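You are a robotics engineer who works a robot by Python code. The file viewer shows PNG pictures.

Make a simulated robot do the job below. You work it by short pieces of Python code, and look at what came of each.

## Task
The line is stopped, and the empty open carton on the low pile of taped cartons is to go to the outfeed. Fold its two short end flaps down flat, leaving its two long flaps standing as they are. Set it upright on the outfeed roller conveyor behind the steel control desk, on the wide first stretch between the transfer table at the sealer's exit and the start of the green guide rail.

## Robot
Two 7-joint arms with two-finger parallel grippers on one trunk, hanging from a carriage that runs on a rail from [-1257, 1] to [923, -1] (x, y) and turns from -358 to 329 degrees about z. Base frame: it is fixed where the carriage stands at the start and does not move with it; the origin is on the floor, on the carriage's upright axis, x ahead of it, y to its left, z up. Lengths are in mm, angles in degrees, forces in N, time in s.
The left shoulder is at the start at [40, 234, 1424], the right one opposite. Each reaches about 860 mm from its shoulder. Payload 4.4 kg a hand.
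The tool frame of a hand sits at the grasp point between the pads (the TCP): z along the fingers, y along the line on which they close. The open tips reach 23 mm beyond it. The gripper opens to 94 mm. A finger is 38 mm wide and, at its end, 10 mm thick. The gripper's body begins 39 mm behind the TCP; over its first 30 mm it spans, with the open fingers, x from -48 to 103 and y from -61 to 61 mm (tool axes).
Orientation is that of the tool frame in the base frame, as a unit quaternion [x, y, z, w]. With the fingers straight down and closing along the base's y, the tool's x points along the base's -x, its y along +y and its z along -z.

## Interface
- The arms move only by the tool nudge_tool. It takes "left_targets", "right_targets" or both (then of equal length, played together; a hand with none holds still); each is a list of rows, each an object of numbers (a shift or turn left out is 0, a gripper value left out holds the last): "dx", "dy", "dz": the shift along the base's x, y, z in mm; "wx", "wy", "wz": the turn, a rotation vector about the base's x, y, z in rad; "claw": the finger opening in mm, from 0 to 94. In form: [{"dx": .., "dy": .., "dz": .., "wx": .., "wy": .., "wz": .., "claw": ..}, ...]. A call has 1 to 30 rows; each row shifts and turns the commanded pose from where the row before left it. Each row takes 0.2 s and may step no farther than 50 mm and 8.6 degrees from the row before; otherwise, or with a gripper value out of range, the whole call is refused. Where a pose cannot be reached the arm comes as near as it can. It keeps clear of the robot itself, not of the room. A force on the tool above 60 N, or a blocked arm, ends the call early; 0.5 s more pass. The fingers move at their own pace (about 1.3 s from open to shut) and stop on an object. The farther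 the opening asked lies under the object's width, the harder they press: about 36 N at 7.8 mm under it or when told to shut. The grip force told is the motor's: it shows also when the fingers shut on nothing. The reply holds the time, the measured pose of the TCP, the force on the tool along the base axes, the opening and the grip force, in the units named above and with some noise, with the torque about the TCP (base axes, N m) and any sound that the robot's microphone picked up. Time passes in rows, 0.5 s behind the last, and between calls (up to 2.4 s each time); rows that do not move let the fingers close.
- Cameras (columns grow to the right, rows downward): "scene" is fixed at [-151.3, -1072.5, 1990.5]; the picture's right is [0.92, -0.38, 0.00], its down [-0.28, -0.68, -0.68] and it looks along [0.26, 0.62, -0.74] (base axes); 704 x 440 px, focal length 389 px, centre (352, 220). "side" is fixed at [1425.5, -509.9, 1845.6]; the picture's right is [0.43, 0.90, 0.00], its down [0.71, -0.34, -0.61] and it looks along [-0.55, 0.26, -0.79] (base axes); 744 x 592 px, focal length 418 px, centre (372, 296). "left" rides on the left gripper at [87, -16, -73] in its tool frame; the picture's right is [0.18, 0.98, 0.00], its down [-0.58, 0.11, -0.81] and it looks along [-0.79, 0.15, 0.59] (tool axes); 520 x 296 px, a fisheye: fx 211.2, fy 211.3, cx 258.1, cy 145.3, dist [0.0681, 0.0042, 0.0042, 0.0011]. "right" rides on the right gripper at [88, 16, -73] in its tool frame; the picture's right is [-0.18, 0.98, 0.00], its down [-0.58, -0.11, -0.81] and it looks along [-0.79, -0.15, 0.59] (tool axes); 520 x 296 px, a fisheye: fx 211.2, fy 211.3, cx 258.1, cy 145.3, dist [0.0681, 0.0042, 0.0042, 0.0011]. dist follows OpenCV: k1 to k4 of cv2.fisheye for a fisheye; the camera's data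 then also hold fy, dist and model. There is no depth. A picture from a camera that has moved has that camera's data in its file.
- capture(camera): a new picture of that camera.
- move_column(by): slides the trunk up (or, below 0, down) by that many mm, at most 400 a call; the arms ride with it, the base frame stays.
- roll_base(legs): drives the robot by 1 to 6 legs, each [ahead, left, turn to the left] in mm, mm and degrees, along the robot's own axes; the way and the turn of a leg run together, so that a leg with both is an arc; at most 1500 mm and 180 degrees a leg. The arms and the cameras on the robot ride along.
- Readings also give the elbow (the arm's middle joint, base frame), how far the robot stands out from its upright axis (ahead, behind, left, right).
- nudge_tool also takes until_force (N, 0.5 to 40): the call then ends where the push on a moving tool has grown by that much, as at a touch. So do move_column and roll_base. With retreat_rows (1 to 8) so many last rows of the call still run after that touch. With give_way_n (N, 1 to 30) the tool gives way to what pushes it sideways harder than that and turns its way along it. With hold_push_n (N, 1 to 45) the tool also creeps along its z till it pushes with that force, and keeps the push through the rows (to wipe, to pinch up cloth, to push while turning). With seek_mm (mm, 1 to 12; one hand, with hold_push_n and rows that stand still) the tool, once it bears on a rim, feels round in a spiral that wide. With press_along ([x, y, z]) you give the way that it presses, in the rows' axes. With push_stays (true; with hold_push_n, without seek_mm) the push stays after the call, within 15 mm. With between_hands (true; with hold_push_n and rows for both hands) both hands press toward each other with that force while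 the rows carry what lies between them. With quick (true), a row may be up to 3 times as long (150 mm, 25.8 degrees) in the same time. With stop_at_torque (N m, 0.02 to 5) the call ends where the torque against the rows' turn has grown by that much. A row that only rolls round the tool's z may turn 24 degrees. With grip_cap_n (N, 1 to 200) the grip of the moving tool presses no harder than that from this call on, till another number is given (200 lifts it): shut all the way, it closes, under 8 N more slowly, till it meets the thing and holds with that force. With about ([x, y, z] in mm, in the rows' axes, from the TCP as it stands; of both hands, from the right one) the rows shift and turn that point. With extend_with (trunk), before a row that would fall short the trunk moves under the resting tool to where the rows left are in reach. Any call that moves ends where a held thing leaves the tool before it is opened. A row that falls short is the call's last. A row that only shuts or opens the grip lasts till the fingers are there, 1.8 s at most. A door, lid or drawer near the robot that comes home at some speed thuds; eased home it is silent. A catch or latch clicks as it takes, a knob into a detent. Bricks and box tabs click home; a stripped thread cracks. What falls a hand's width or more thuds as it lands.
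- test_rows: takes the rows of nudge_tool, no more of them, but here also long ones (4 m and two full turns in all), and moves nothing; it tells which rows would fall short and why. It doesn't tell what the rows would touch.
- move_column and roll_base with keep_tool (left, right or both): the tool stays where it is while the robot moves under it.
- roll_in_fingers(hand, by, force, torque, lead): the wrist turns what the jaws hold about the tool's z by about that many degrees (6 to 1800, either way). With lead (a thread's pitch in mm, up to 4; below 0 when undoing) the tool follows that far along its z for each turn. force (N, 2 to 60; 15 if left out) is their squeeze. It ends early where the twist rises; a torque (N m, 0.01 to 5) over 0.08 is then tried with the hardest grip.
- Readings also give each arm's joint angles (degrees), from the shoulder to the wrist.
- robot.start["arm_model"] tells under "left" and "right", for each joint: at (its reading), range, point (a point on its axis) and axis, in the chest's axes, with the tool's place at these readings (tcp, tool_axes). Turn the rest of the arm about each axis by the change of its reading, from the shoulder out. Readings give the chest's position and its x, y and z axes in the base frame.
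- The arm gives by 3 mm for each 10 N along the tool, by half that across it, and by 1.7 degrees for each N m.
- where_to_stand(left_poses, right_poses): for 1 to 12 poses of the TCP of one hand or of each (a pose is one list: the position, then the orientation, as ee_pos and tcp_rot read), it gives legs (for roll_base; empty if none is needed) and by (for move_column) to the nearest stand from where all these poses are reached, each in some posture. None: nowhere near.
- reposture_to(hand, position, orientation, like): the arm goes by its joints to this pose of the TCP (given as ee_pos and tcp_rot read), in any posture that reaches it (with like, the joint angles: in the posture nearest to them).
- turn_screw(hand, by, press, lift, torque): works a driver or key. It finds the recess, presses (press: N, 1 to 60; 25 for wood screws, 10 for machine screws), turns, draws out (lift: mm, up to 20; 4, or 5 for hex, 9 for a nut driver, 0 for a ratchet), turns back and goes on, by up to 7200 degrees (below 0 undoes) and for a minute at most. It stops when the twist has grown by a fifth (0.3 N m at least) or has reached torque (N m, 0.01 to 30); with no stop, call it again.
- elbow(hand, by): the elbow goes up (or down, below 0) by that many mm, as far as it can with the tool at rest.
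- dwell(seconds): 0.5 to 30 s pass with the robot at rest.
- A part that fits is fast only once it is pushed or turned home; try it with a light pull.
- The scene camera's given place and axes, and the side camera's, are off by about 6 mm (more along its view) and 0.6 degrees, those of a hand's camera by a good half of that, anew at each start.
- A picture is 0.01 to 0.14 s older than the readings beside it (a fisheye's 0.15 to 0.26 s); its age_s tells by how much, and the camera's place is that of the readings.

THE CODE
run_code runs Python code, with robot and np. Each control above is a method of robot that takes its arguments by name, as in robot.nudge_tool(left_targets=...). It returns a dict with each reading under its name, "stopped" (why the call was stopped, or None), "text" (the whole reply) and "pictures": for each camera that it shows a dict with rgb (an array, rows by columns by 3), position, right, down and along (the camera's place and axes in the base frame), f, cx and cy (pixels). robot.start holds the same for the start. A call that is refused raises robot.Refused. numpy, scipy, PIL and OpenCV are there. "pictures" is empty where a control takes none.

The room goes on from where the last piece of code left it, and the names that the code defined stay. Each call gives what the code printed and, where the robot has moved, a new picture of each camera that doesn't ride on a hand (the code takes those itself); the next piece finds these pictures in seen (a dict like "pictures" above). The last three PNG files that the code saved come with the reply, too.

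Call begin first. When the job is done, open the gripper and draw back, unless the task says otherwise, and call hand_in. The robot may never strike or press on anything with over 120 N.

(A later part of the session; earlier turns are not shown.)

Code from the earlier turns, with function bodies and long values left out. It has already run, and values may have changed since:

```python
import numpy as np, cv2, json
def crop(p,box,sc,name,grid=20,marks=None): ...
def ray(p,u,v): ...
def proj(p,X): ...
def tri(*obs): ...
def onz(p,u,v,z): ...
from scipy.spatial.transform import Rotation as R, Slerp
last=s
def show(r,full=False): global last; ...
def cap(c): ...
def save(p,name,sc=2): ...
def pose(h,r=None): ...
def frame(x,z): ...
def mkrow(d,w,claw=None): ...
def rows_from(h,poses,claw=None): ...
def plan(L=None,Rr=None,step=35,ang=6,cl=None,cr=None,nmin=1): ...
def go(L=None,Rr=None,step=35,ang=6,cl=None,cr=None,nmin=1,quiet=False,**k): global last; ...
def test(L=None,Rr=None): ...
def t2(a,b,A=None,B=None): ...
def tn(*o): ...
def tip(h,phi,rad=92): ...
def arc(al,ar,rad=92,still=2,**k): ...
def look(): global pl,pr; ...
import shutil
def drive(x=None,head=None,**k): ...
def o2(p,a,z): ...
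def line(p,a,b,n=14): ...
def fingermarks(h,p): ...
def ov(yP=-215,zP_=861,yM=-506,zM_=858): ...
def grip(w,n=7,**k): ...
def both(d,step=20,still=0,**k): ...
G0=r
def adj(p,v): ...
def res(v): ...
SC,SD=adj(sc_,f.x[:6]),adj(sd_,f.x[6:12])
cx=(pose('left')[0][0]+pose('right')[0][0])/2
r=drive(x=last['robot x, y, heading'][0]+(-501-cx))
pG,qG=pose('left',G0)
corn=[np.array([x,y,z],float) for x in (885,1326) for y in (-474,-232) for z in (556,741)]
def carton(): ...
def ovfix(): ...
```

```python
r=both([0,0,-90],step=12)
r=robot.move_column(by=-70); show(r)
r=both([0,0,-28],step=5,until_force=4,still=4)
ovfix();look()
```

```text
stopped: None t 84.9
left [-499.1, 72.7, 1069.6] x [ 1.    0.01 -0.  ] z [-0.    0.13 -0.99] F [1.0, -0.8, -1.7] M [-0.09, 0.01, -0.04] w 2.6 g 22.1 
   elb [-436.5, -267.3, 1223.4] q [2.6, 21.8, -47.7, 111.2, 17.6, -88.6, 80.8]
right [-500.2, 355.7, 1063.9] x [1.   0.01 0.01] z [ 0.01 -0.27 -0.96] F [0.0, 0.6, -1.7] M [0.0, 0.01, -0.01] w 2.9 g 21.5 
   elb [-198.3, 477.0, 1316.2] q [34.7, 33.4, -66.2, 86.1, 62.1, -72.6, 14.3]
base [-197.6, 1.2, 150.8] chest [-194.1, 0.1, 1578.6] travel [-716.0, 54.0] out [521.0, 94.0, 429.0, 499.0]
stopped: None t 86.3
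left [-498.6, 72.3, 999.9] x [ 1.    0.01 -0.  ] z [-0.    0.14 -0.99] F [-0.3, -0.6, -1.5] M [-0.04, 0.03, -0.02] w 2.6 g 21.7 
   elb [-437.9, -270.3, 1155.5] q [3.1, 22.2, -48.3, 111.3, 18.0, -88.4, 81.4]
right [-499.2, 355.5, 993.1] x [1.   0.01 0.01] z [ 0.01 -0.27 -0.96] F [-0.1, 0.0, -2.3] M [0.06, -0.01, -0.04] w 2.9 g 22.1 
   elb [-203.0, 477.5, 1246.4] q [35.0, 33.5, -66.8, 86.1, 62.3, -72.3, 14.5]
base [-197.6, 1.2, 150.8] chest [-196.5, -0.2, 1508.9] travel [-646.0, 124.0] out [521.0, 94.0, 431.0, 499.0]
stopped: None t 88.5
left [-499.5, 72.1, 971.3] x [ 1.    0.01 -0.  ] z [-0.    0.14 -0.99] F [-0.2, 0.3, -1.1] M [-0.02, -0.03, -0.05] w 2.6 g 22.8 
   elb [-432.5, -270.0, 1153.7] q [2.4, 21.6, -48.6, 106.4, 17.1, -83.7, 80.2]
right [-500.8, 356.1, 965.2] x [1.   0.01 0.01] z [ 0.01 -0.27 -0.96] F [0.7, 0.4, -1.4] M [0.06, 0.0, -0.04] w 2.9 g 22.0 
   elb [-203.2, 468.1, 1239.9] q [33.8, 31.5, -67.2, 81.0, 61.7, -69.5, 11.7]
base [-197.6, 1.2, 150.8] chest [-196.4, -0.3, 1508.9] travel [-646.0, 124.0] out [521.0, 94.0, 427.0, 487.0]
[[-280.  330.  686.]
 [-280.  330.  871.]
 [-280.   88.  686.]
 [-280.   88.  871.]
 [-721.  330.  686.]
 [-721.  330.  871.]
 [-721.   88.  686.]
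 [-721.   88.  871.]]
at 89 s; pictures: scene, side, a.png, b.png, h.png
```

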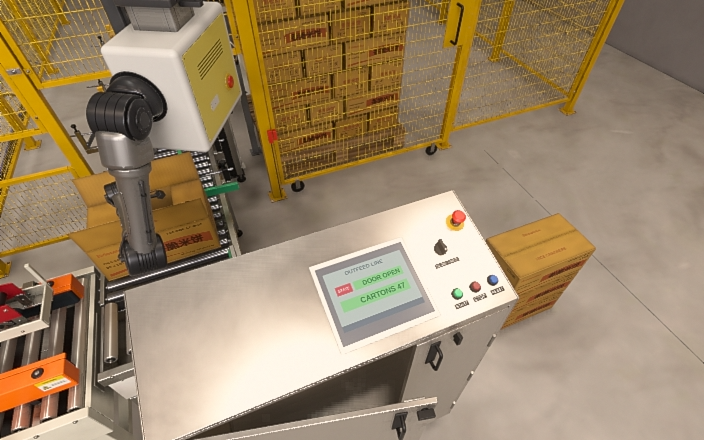

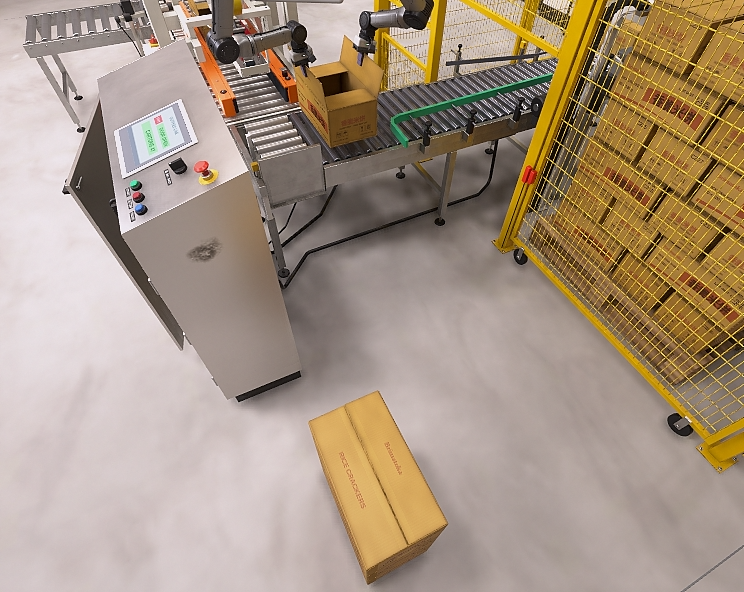

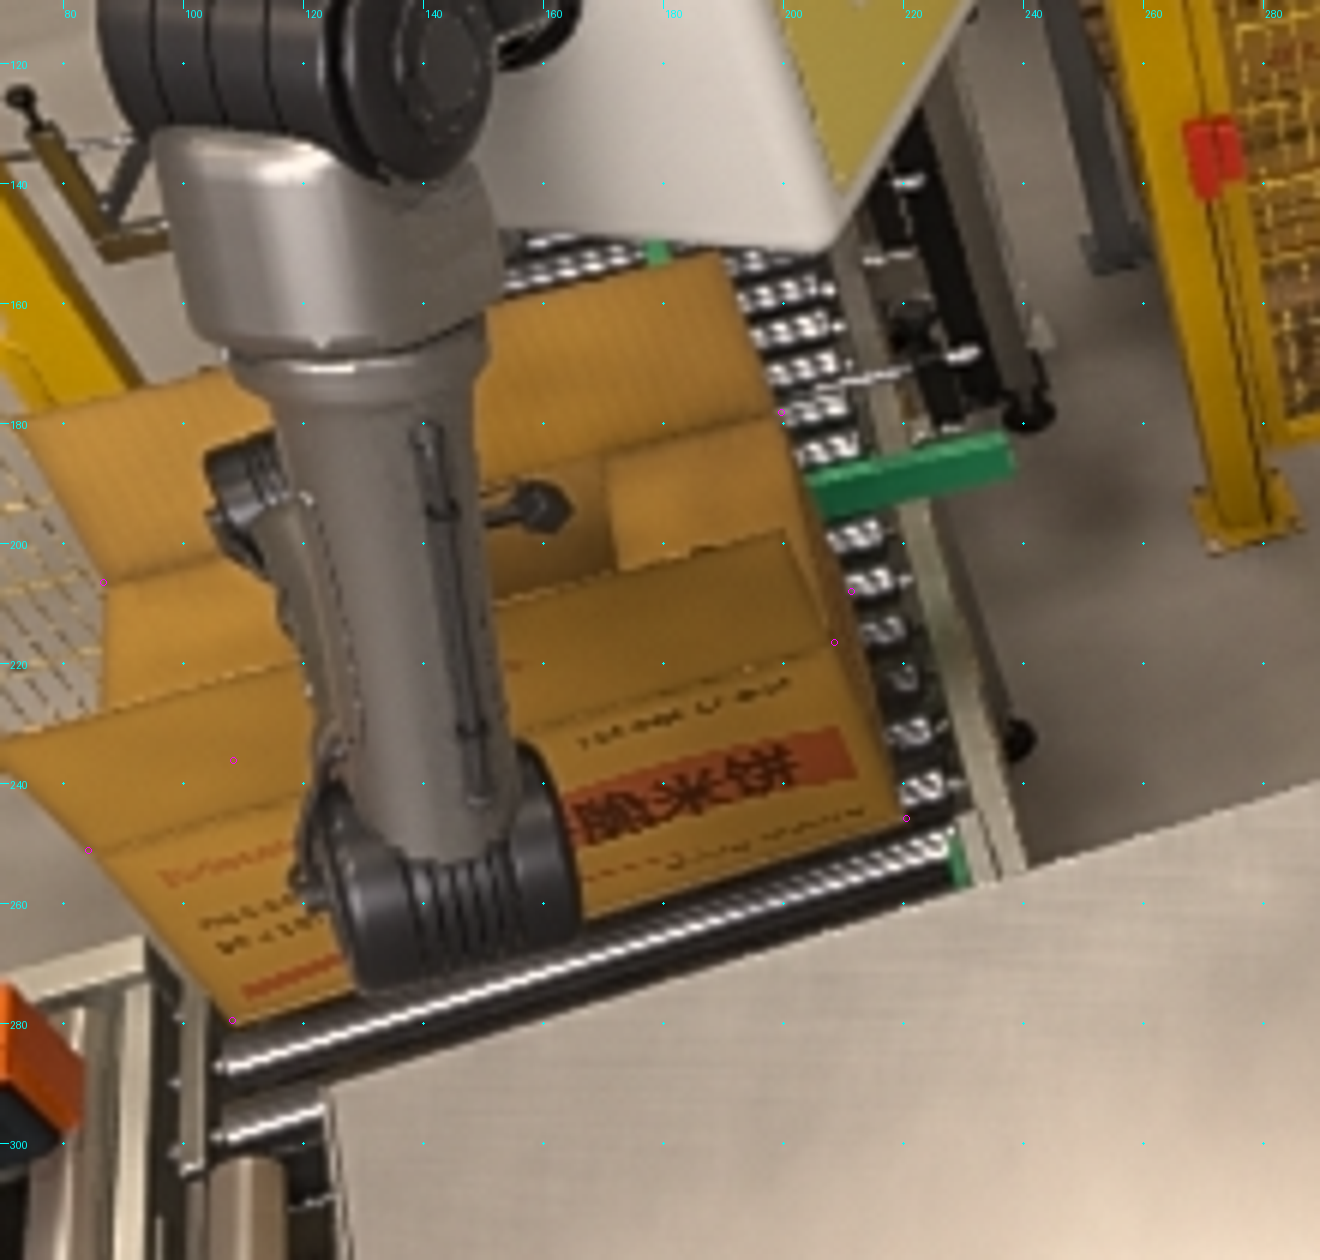

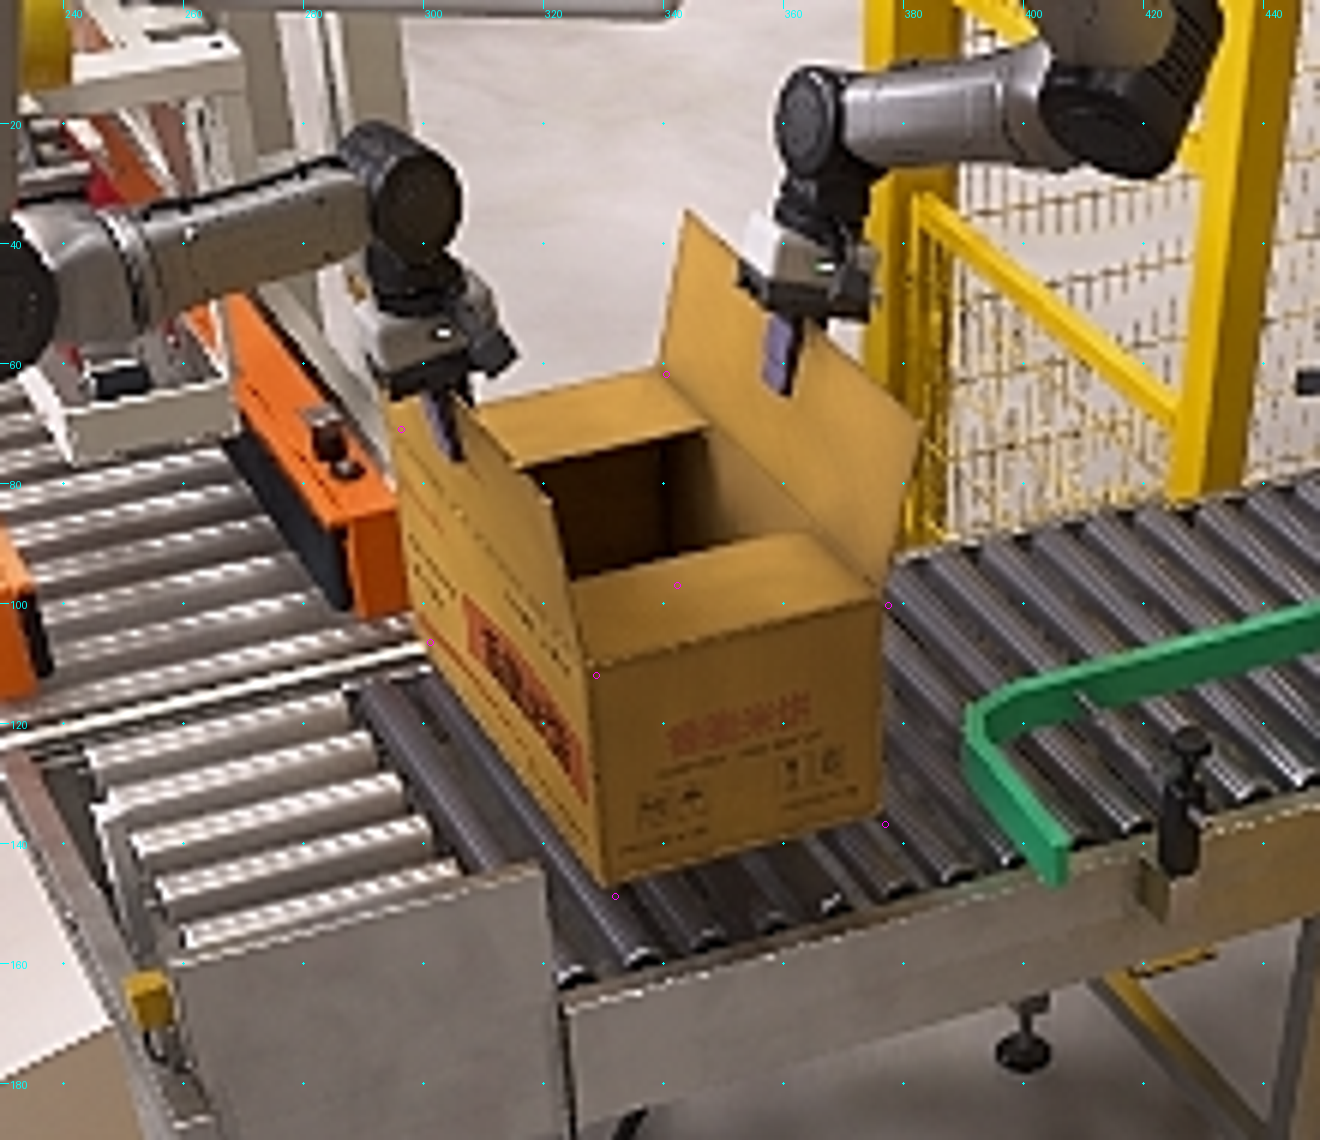

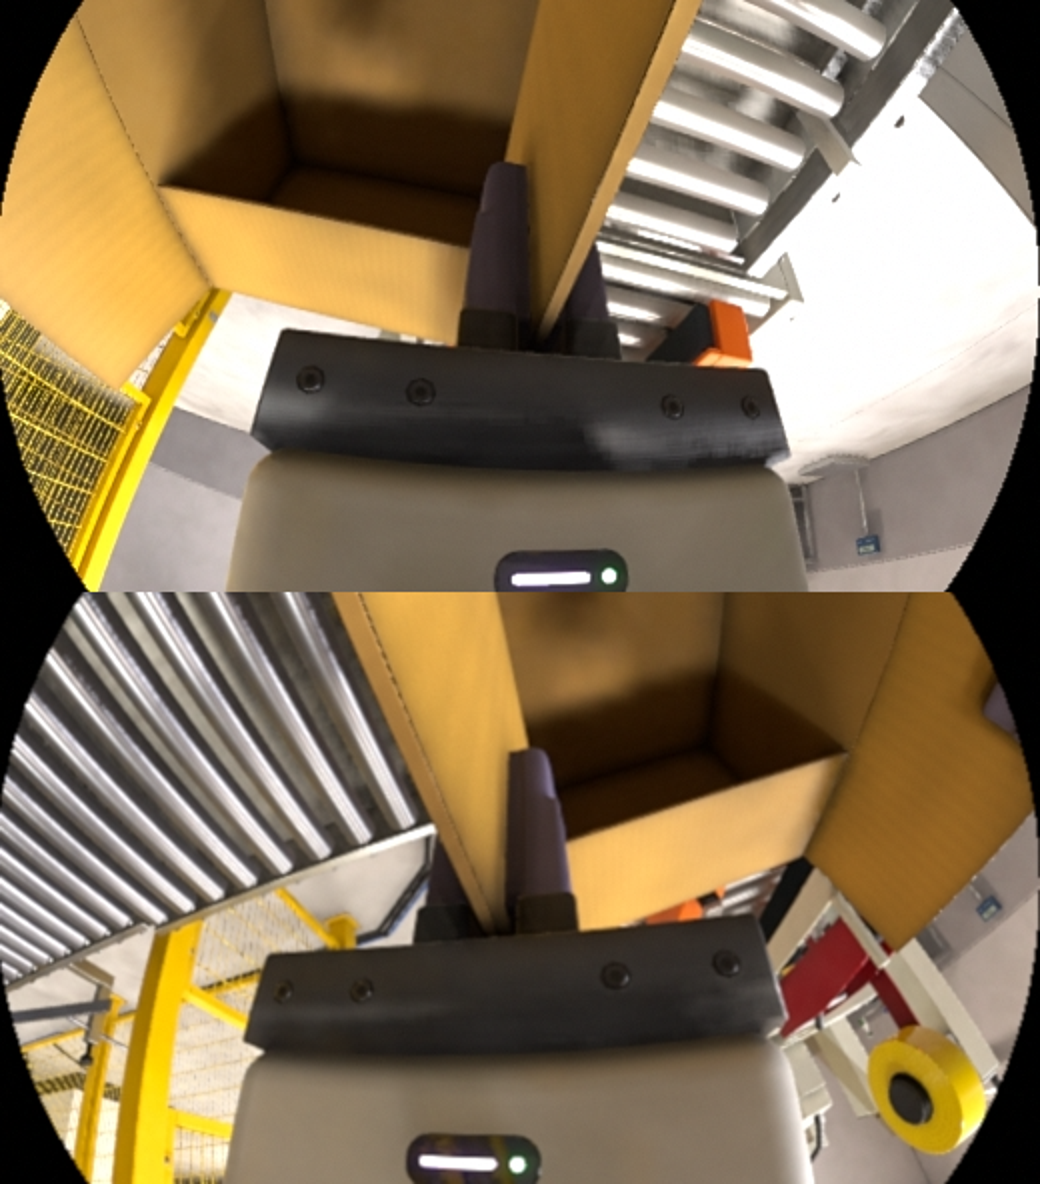

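```python
r=both([0,6,-15],step=3,until_force=3)
r=both([0,0,-42],step=1.5,until_force=3)
r=robot.dwell(seconds=1);show(r)
print(np.round(carton()))
```

```text
stopped: None t 90.1
left [-499.1, 79.9, 955.3] x [ 1.    0.01 -0.  ] z [-0.    0.14 -0.99] F [0.6, -0.7, -2.0] M [0.0, 0.03, -0.01] w 2.6 g 22.4 
   elb [-430.7, -261.2, 1151.4] q [2.8, 20.4, -49.0, 102.9, 16.6, -81.4, 79.6]
right [-500.0, 361.9, 948.6] x [1.   0.01 0.01] z [ 0.01 -0.27 -0.96] F [-0.5, -0.5, -2.1] M [0.01, -0.01, -0.07] w 2.9 g 21.9 
   elb [-207.6, 463.7, 1234.4] q [33.5, 30.4, -67.1, 77.2, 62.1, -67.9, 9.0]
base [-197.6, 1.2, 150.8] chest [-196.4, -0.2, 1508.9] travel [-646.0, 124.0] out [525.0, 94.0, 419.0, 482.0]
stopped: stopped in row 22 (left hand): the force on the tool changed by as much as was asked; the commanded pose now lies on the row's line, as far along as the tool got t 95.1
left [-500.9, 79.0, 926.0] x [ 1.    0.01 -0.01] z [-0.01  0.14 -0.99] F [0.5, -0.8, 0.2] M [0.0, 0.05, -0.06] w 2.6 g 22.1 
   elb [-426.7, -258.3, 1150.0] q [2.4, 19.2, -49.3, 97.4, 15.7, -76.6, 78.5]
right [-499.2, 361.6, 921.2] x [1.   0.01 0.01] z [ 0.01 -0.27 -0.96] F [-0.7, 0.1, -2.0] M [0.0, 0.05, -0.07] w 2.9 g 21.9 
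   elb [-210.3, 448.0, 1224.3] q [32.4, 27.9, -67.3, 71.0, 61.8, -64.7, 5.6]
base [-197.6, 1.2, 150.8] chest [-196.4, -0.3, 1508.8] travel [-646.0, 124.0] out [523.0, 94.0, 414.0, 466.0]
stopped: None t 96.1
left [-500.9, 79.0, 926.0] x [ 1.    0.01 -0.01] z [-0.01  0.14 -0.99] F [0.8, -0.4, -0.2] M [-0.01, 0.08, -0.03] w 2.6 g 22.4 
   elb [-426.7, -258.3, 1150.0] q [2.4, 19.2, -49.3, 97.3, 15.7, -76.5, 78.5]
right [-499.2, 361.6, 921.3] x [1.   0.01 0.01] z [ 0.01 -0.27 -0.96] F [-0.1, -0.4, -1.4] M [0.04, 0.08, -0.04] w 2.9 g 22.3 
   elb [-210.3, 448.0, 1224.3] q [32.4, 27.9, -67.3, 71.0, 61.8, -64.7, 5.5]
base [-197.6, 1.2, 150.8] chest [-196.4, -0.3, 1508.9] travel [-646.0, 124.0] out [523.0, 94.0, 414.0, 466.0]
[[-279.  334.  642.]
 [-279.  334.  827.]
 [-281.   92.  642.]
 [-281.   92.  827.]
 [-720.  338.  642.]
 [-720.  338.  827.]
 [-722.   96.  642.]
 [-722.   96.  827.]]
at 96 s; pictures: scene, side
```

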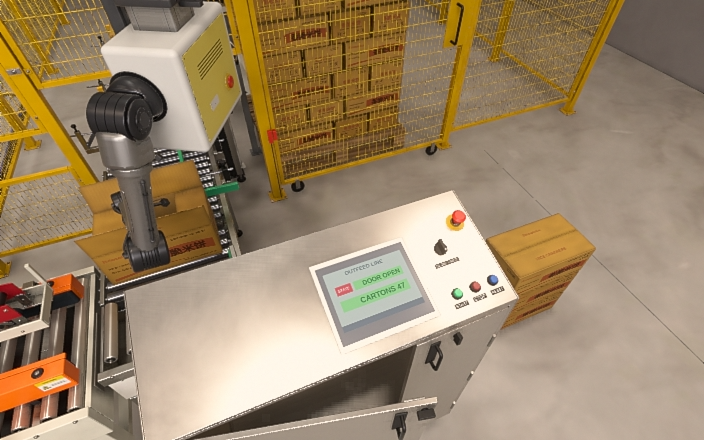

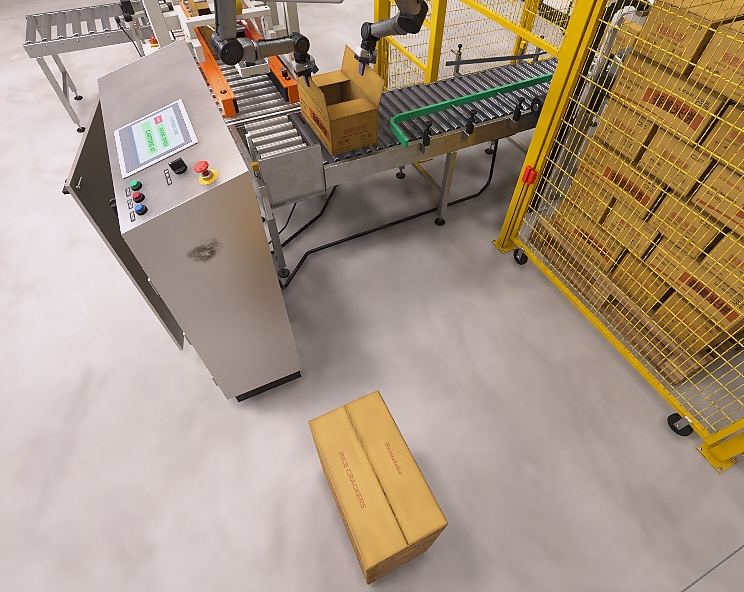

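```python
r=both([0,0,-2],step=0.5,still=4)
r=grip(14,n=5)
r=grip(44,n=5)
ovfix();look()
```

```text
stopped: None t 97.8
left [-500.9, 79.2, 926.0] x [ 1.    0.01 -0.01] z [-0.01  0.14 -0.99] F [2.3, -1.4, 2.8] M [-0.01, 0.06, 0.0] w 2.6 g 22.3 
   elb [-424.7, -256.6, 1149.3] q [2.4, 19.2, -49.2, 97.3, 15.6, -76.6, 78.5]
right [-499.4, 362.0, 920.8] x [1.   0.01 0.  ] z [ 0.01 -0.27 -0.96] F [1.4, 0.0, 1.5] M [-0.05, 0.04, -0.07] w 2.9 g 21.1 
   elb [-213.5, 448.1, 1224.9] q [32.3, 27.8, -67.2, 70.7, 62.0, -64.7, 5.3]
base [-197.6, 1.2, 150.8] chest [-196.4, -0.2, 1508.9] travel [-646.0, 124.0] out [523.0, 94.0, 413.0, 466.0]
stopped: None t 100.0
left [-500.9, 79.2, 926.0] x [ 1.    0.01 -0.01] z [-0.01  0.14 -0.99] F [-0.5, 0.6, -0.6] M [-0.04, 0.03, -0.01] w 13.8 g 0.1 
   elb [-424.7, -256.6, 1149.3] q [2.4, 19.2, -49.2, 97.3, 15.6, -76.6, 78.5]
right [-499.4, 361.9, 920.8] x [1.   0.01 0.  ] z [ 0.01 -0.27 -0.96] F [0.0, 0.1, 0.4] M [-0.04, -0.01, 0.01] w 13.7 g 0.1 
   elb [-213.5, 448.1, 1224.9] q [32.3, 27.8, -67.2, 70.8, 61.9, -64.7, 5.3]
base [-197.6, 1.2, 150.8] chest [-196.4, -0.2, 1508.9] travel [-646.0, 124.0] out [523.0, 94.0, 413.0, 466.0]
stopped: None t 102.0
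left [-500.9, 79.2, 926.0] x [ 1.    0.01 -0.01] z [-0.01  0.14 -0.99] F [-1.2, -1.0, 0.9] M [0.04, -0.01, -0.03] w 43.9 g 0.0 
   elb [-424.7, -256.6, 1149.3] q [2.4, 19.2, -49.2, 97.3, 15.6, -76.6, 78.5]
right [-499.3, 361.9, 920.8] x [1.   0.01 0.  ] z [ 0.01 -0.27 -0.96] F [0.1, -0.8, -0.5] M [0.0, 0.01, -0.01] w 43.9 g 0.0 
   elb [-213.5, 448.1, 1224.9] q [32.3, 27.8, -67.2, 70.8, 61.9, -64.7, 5.3]
base [-197.6, 1.2, 150.8] chest [-196.4, -0.2, 1508.9] travel [-646.0, 124.0] out [523.0, 94.0, 413.0, 466.0]
[[-279.  334.  641.]
 [-279.  334.  826.]
 [-281.   92.  641.]
 [-281.   92.  826.]
 [-720.  338.  641.]
 [-720.  338.  826.]
 [-722.   96.  641.]
 [-722.   96.  826.]]
at 102 s; pictures: scene, side, a.png, b.png, h.png
```

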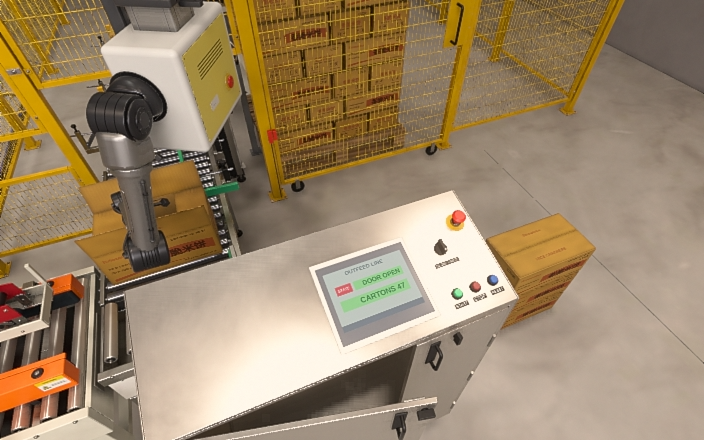

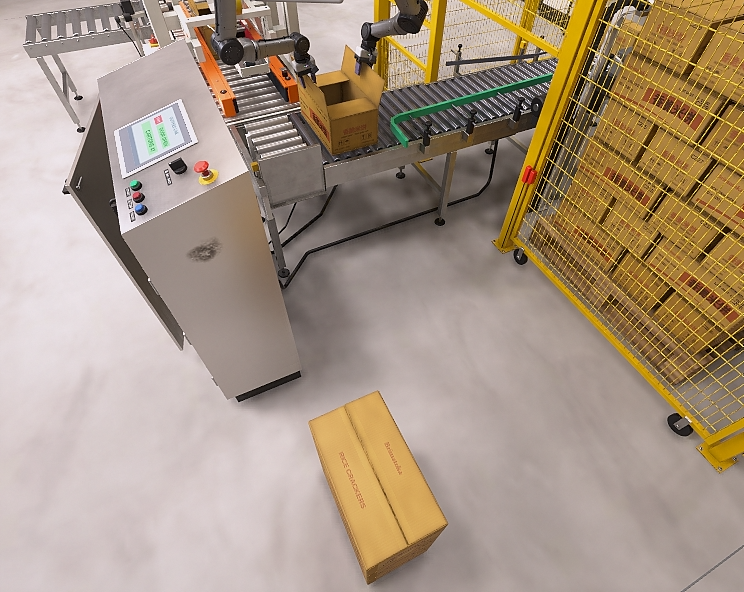

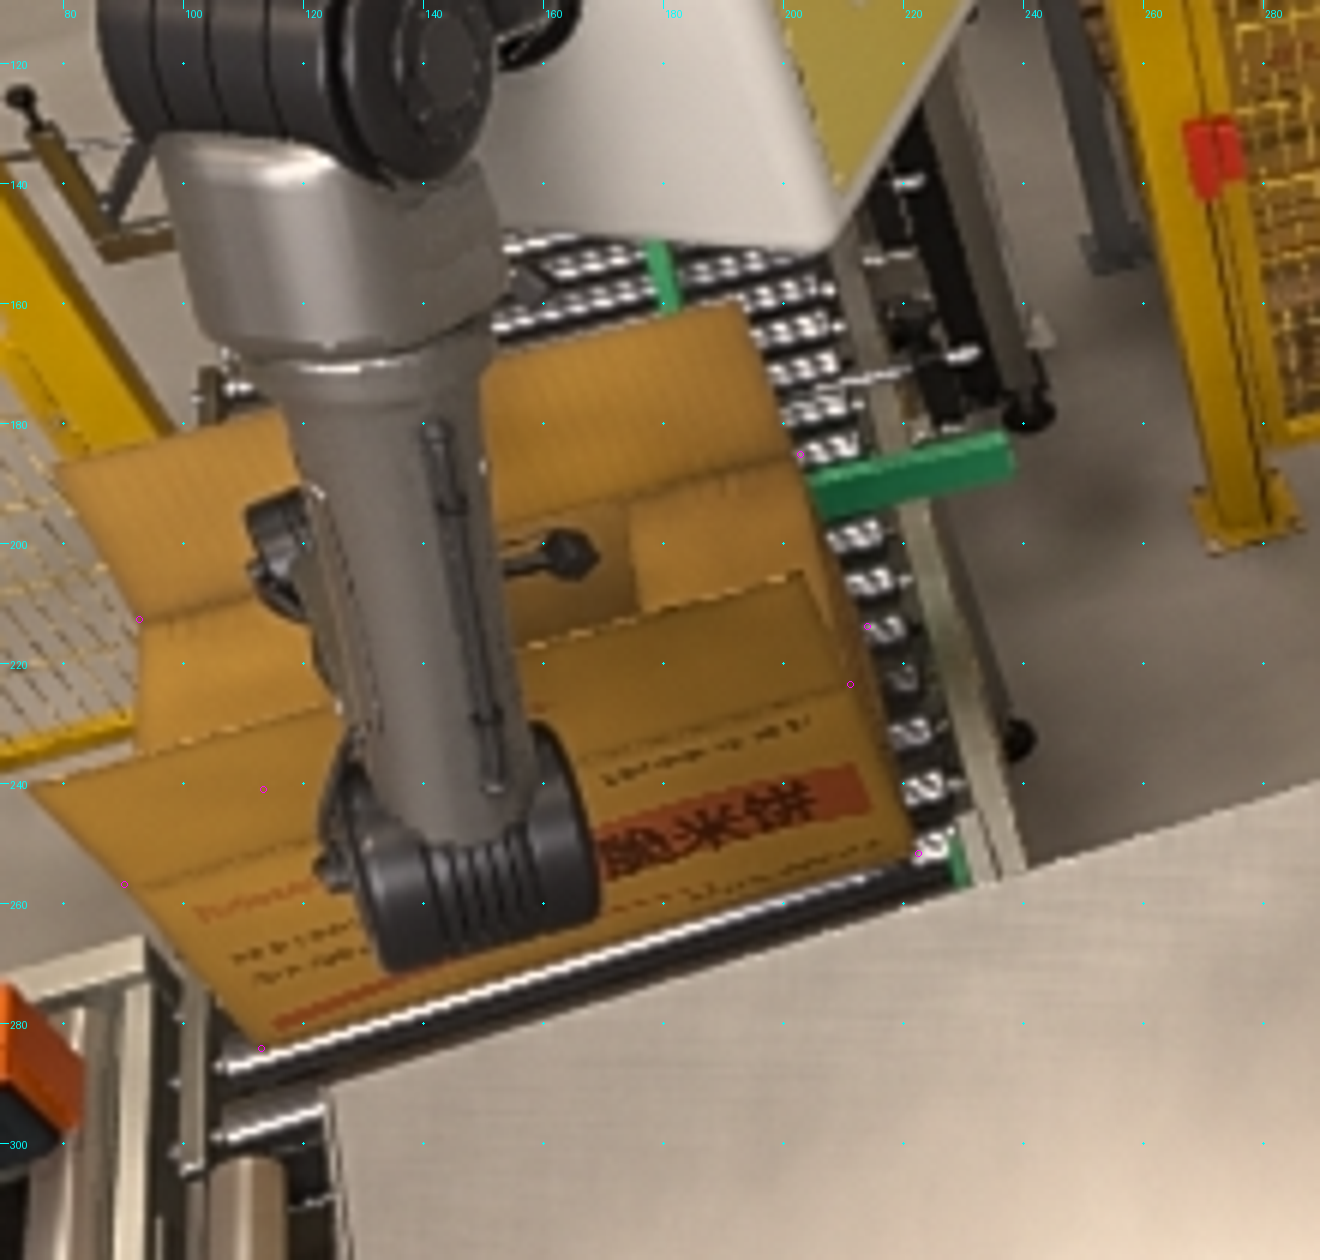

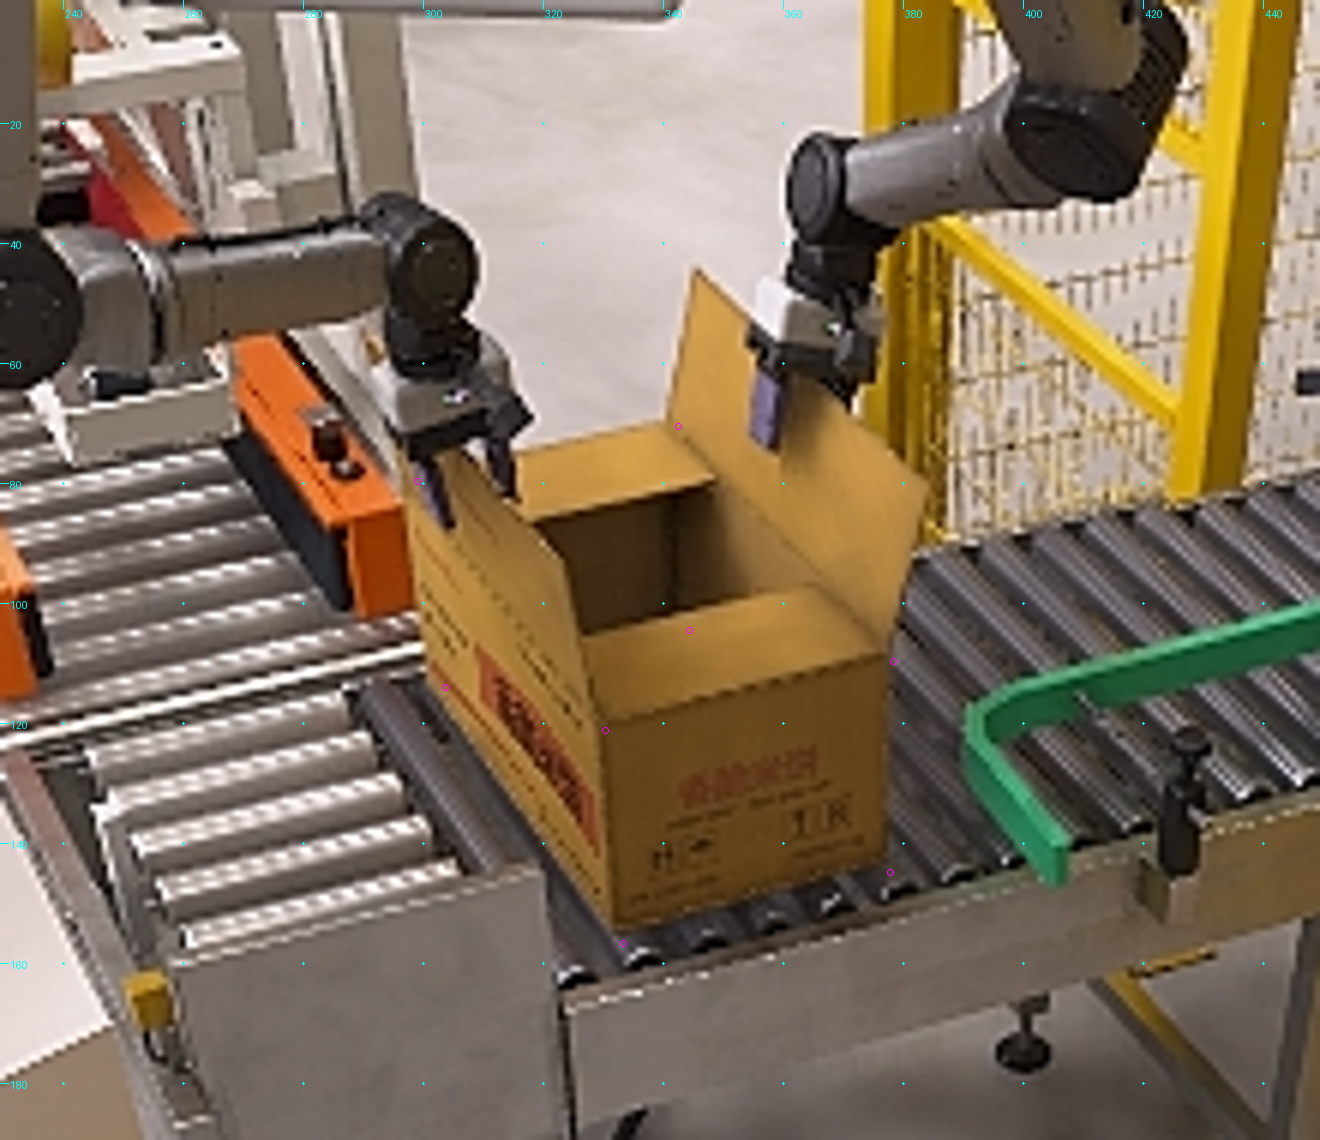

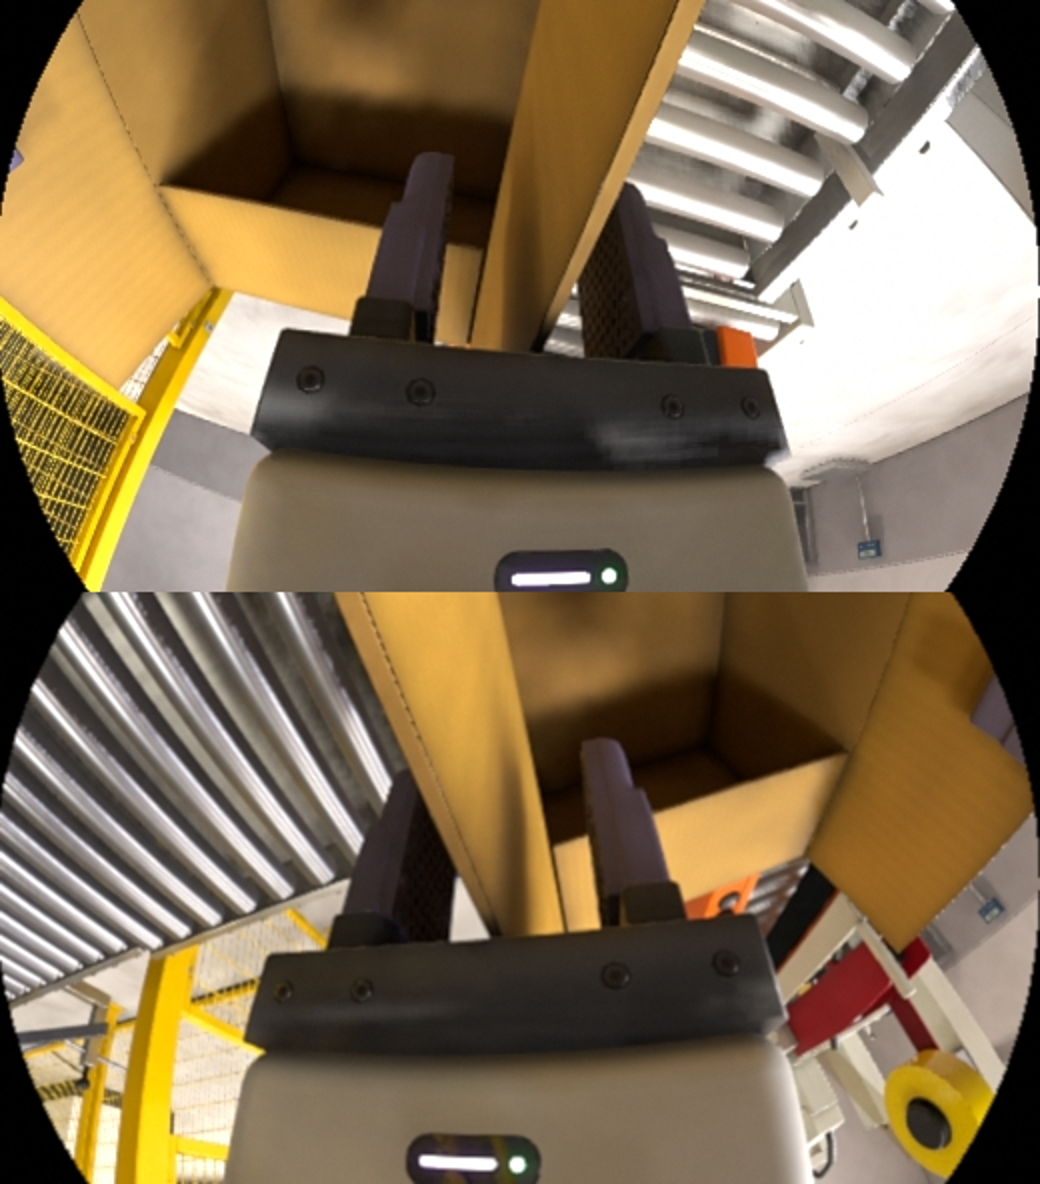

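```python
pL,qL=pose('left');pR,qR=pose('right')
r=go((pL-qL.apply([0,0,85]),None),(pR-qR.apply([0,0,85]),None),step=8)
r=robot.move_column(by=110); show(r)
r=grip(94,n=4)
r=drive(x=100)
look(); shutil.copy('h.png','h0.png')
r=drive(x=450)
r=robot.dwell(seconds=8)
a=cap('scene');b=cap('side')
crop(a,(60,130,260,320),6,'a.png',grid=0)
crop(b,(230,10,450,190),6,'b.png',grid=0)
```

```text
stopped: None t 104.6
left [-498.8, 67.5, 1008.4] x [ 1.    0.01 -0.01] z [-0.01  0.14 -0.99] F [-0.2, 0.0, 0.2] M [0.01, 0.0, -0.02] w 43.9 g 0.0 
   elb [-431.3, -276.6, 1154.9] q [1.8, 22.3, -46.7, 113.5, 17.6, -90.1, 80.6]
right [-501.1, 385.4, 999.5] x [1.   0.01 0.  ] z [ 0.01 -0.27 -0.96] F [-0.5, 0.1, 0.1] M [-0.02, -0.01, 0.03] w 43.9 g 0.1 
   elb [-194.5, 489.7, 1253.9] q [35.4, 34.9, -64.5, 84.2, 64.3, -73.0, 10.4]
base [-197.6, 1.2, 150.8] chest [-196.4, -0.2, 1508.9] travel [-646.0, 124.0] out [536.0, 94.0, 432.0, 508.0]
stopped: None t 106.5
left [-498.1, 68.8, 1117.3] x [ 1.    0.01 -0.01] z [-0.01  0.14 -0.99] F [-0.1, -0.5, -0.2] M [-0.02, -0.01, 0.01] w 43.9 g 0.1 
   elb [-434.6, -277.8, 1264.8] q [2.4, 22.7, -47.4, 113.5, 18.0, -89.9, 81.3]
right [-500.2, 384.9, 1108.1] x [1.   0.01 0.01] z [ 0.01 -0.27 -0.96] F [-0.1, -0.4, -0.2] M [-0.01, 0.02, 0.02] w 43.9 g 0.0 
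   elb [-194.5, 486.9, 1363.5] q [35.7, 35.0, -65.2, 84.2, 64.7, -72.6, 10.5]
base [-197.6, 1.2, 150.8] chest [-196.0, -0.8, 1619.1] travel [-756.0, 14.0] out [536.0, 94.0, 435.0, 509.0]
stopped: None t 108.5
left [-498.4, 68.9, 1117.1] x [ 1.    0.01 -0.01] z [-0.01  0.14 -0.99] F [0.7, 0.6, -0.2] M [-0.01, 0.0, 0.0] w 93.9 g 0.0 
   elb [-434.6, -277.8, 1264.8] q [2.4, 22.7, -47.4, 113.4, 18.0, -89.9, 81.3]
right [-501.0, 384.6, 1109.7] x [1.   0.01 0.  ] z [ 0.01 -0.27 -0.96] F [0.4, 0.8, -0.5] M [0.02, -0.05, 0.0] w 93.4 g 0.2 
   elb [-194.5, 486.9, 1363.5] q [35.8, 35.1, -65.2, 84.3, 64.7, -72.7, 10.6]
base [-197.6, 1.2, 150.8] chest [-196.1, -0.7, 1619.0] travel [-756.0, 14.0] out [536.0, 94.0, 435.0, 509.0]
stopped: None t 110.7
left [-204.2, 66.8, 1118.1] x [ 1.    0.01 -0.01] z [-0.01  0.14 -0.99] F [-0.6, 1.1, 1.2] M [0.01, 0.03, -0.04] w 93.9 g 0.1 
   elb [-145.4, -275.3, 1262.3] q [2.4, 22.7, -47.4, 113.5, 18.0, -89.9, 81.3]
right [-207.2, 384.7, 1109.1] x [1.   0.01 0.  ] z [ 0.01 -0.27 -0.96] F [0.3, 0.3, -0.4] M [0.01, 0.01, -0.01] w 93.4 g 0.0 
   elb [95.1, 487.9, 1364.2] q [35.8, 35.1, -65.2, 84.3, 64.7, -72.7, 10.6]
base [96.8, -2.2, 151.0] chest [98.7, -1.4, 1618.4] travel [-755.0, 15.0] out [536.0, 94.0, 435.0, 509.0]
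stopped: None t 113.1
left [144.4, 66.8, 1119.1] x [ 1.    0.01 -0.01] z [-0.01  0.14 -0.99] F [-0.7, 0.1, -0.1] M [0.03, 0.0, 0.04] w 93.9 g 0.2 
   elb [207.8, -279.1, 1266.1] q [2.4, 22.7, -47.4, 113.5, 18.0, -89.9, 81.3]
right [141.1, 383.6, 1110.2] x [1.   0.01 0.  ] z [ 0.01 -0.27 -0.96] F [-0.4, -0.6, -0.3] M [0.0, -0.01, -0.02] w 93.4 g 0.0 
   elb [446.6, 490.1, 1366.8] q [35.8, 35.1, -65.2, 84.3, 64.6, -72.7, 10.6]
base [448.7, -0.0, 150.8] chest [448.4, -0.6, 1618.2] travel [-755.0, 15.0] out [536.0, 94.0, 435.0, 509.0]
at 121 s; pictures: scene, side, h0.png, a.png, b.png
```

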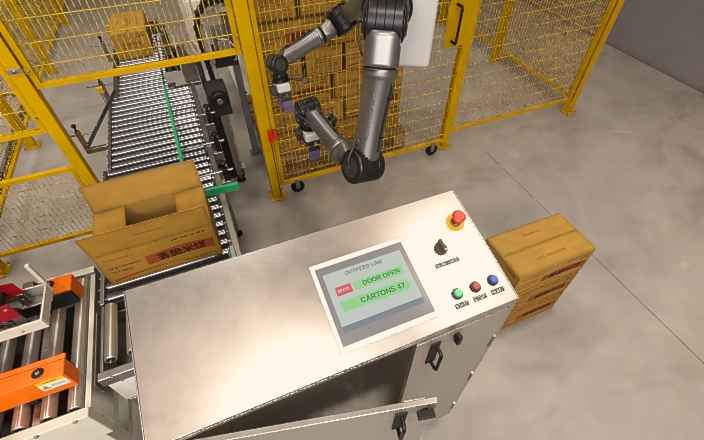

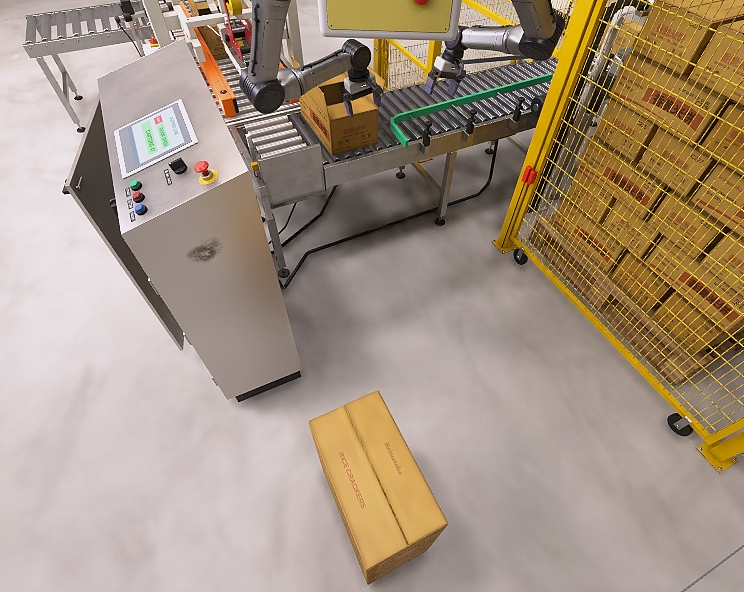

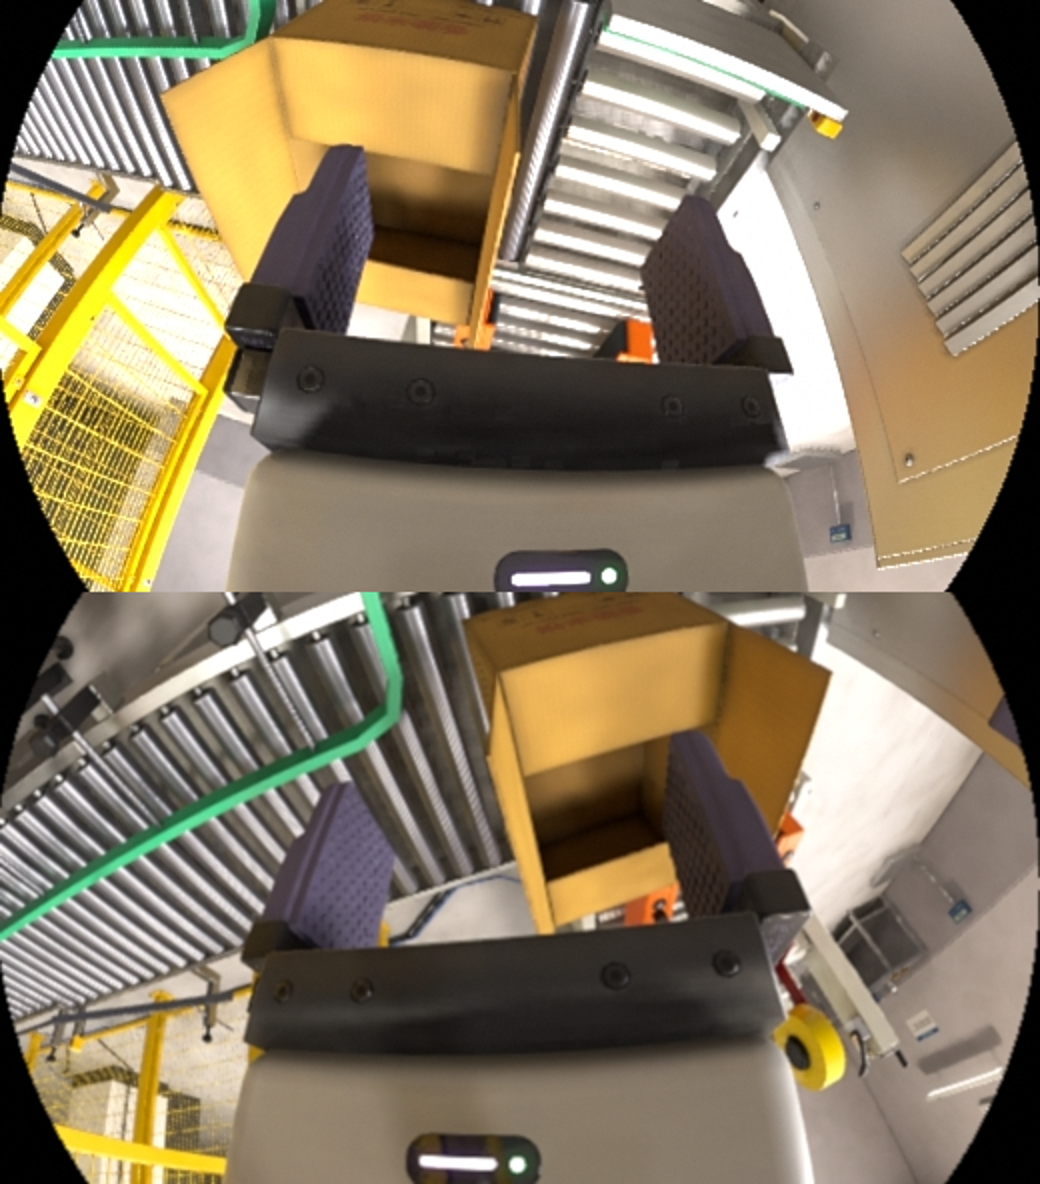

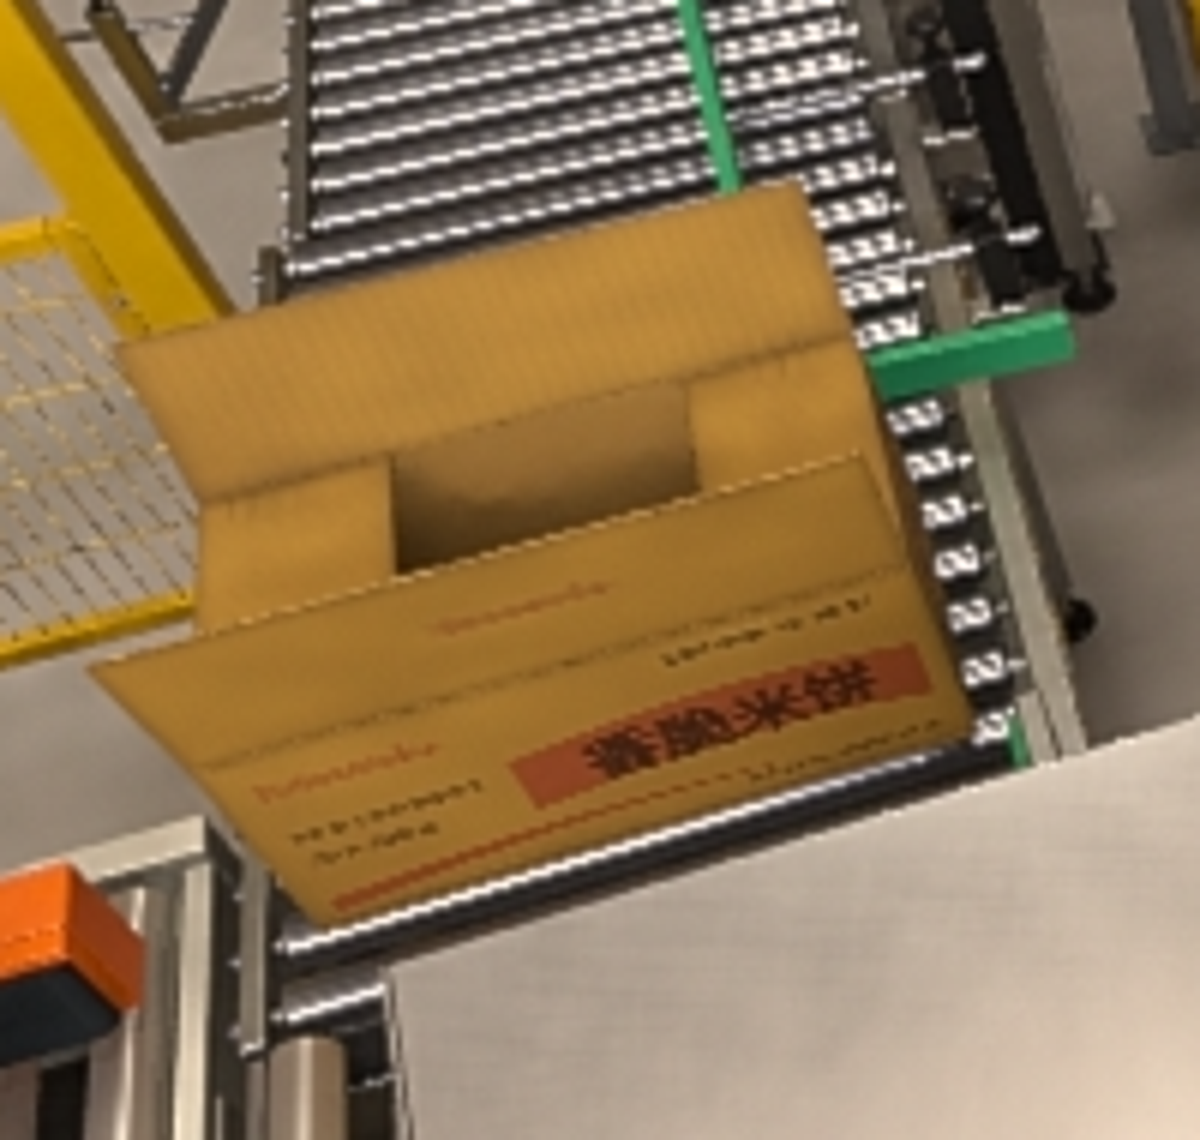

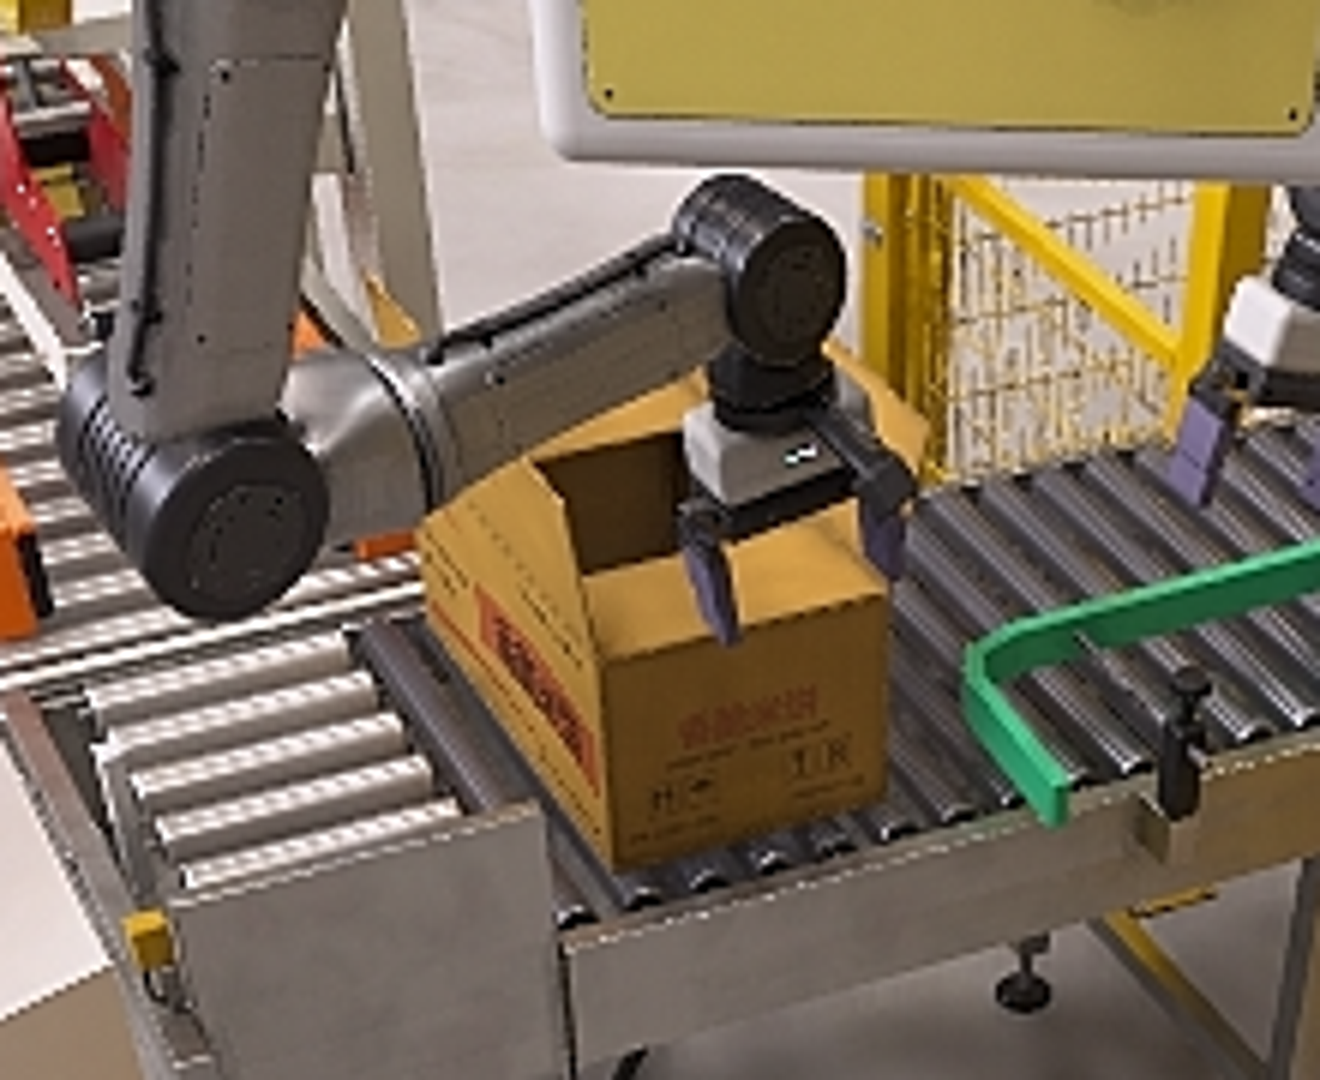

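Request:
hand_in()

```text
Handed in.
```

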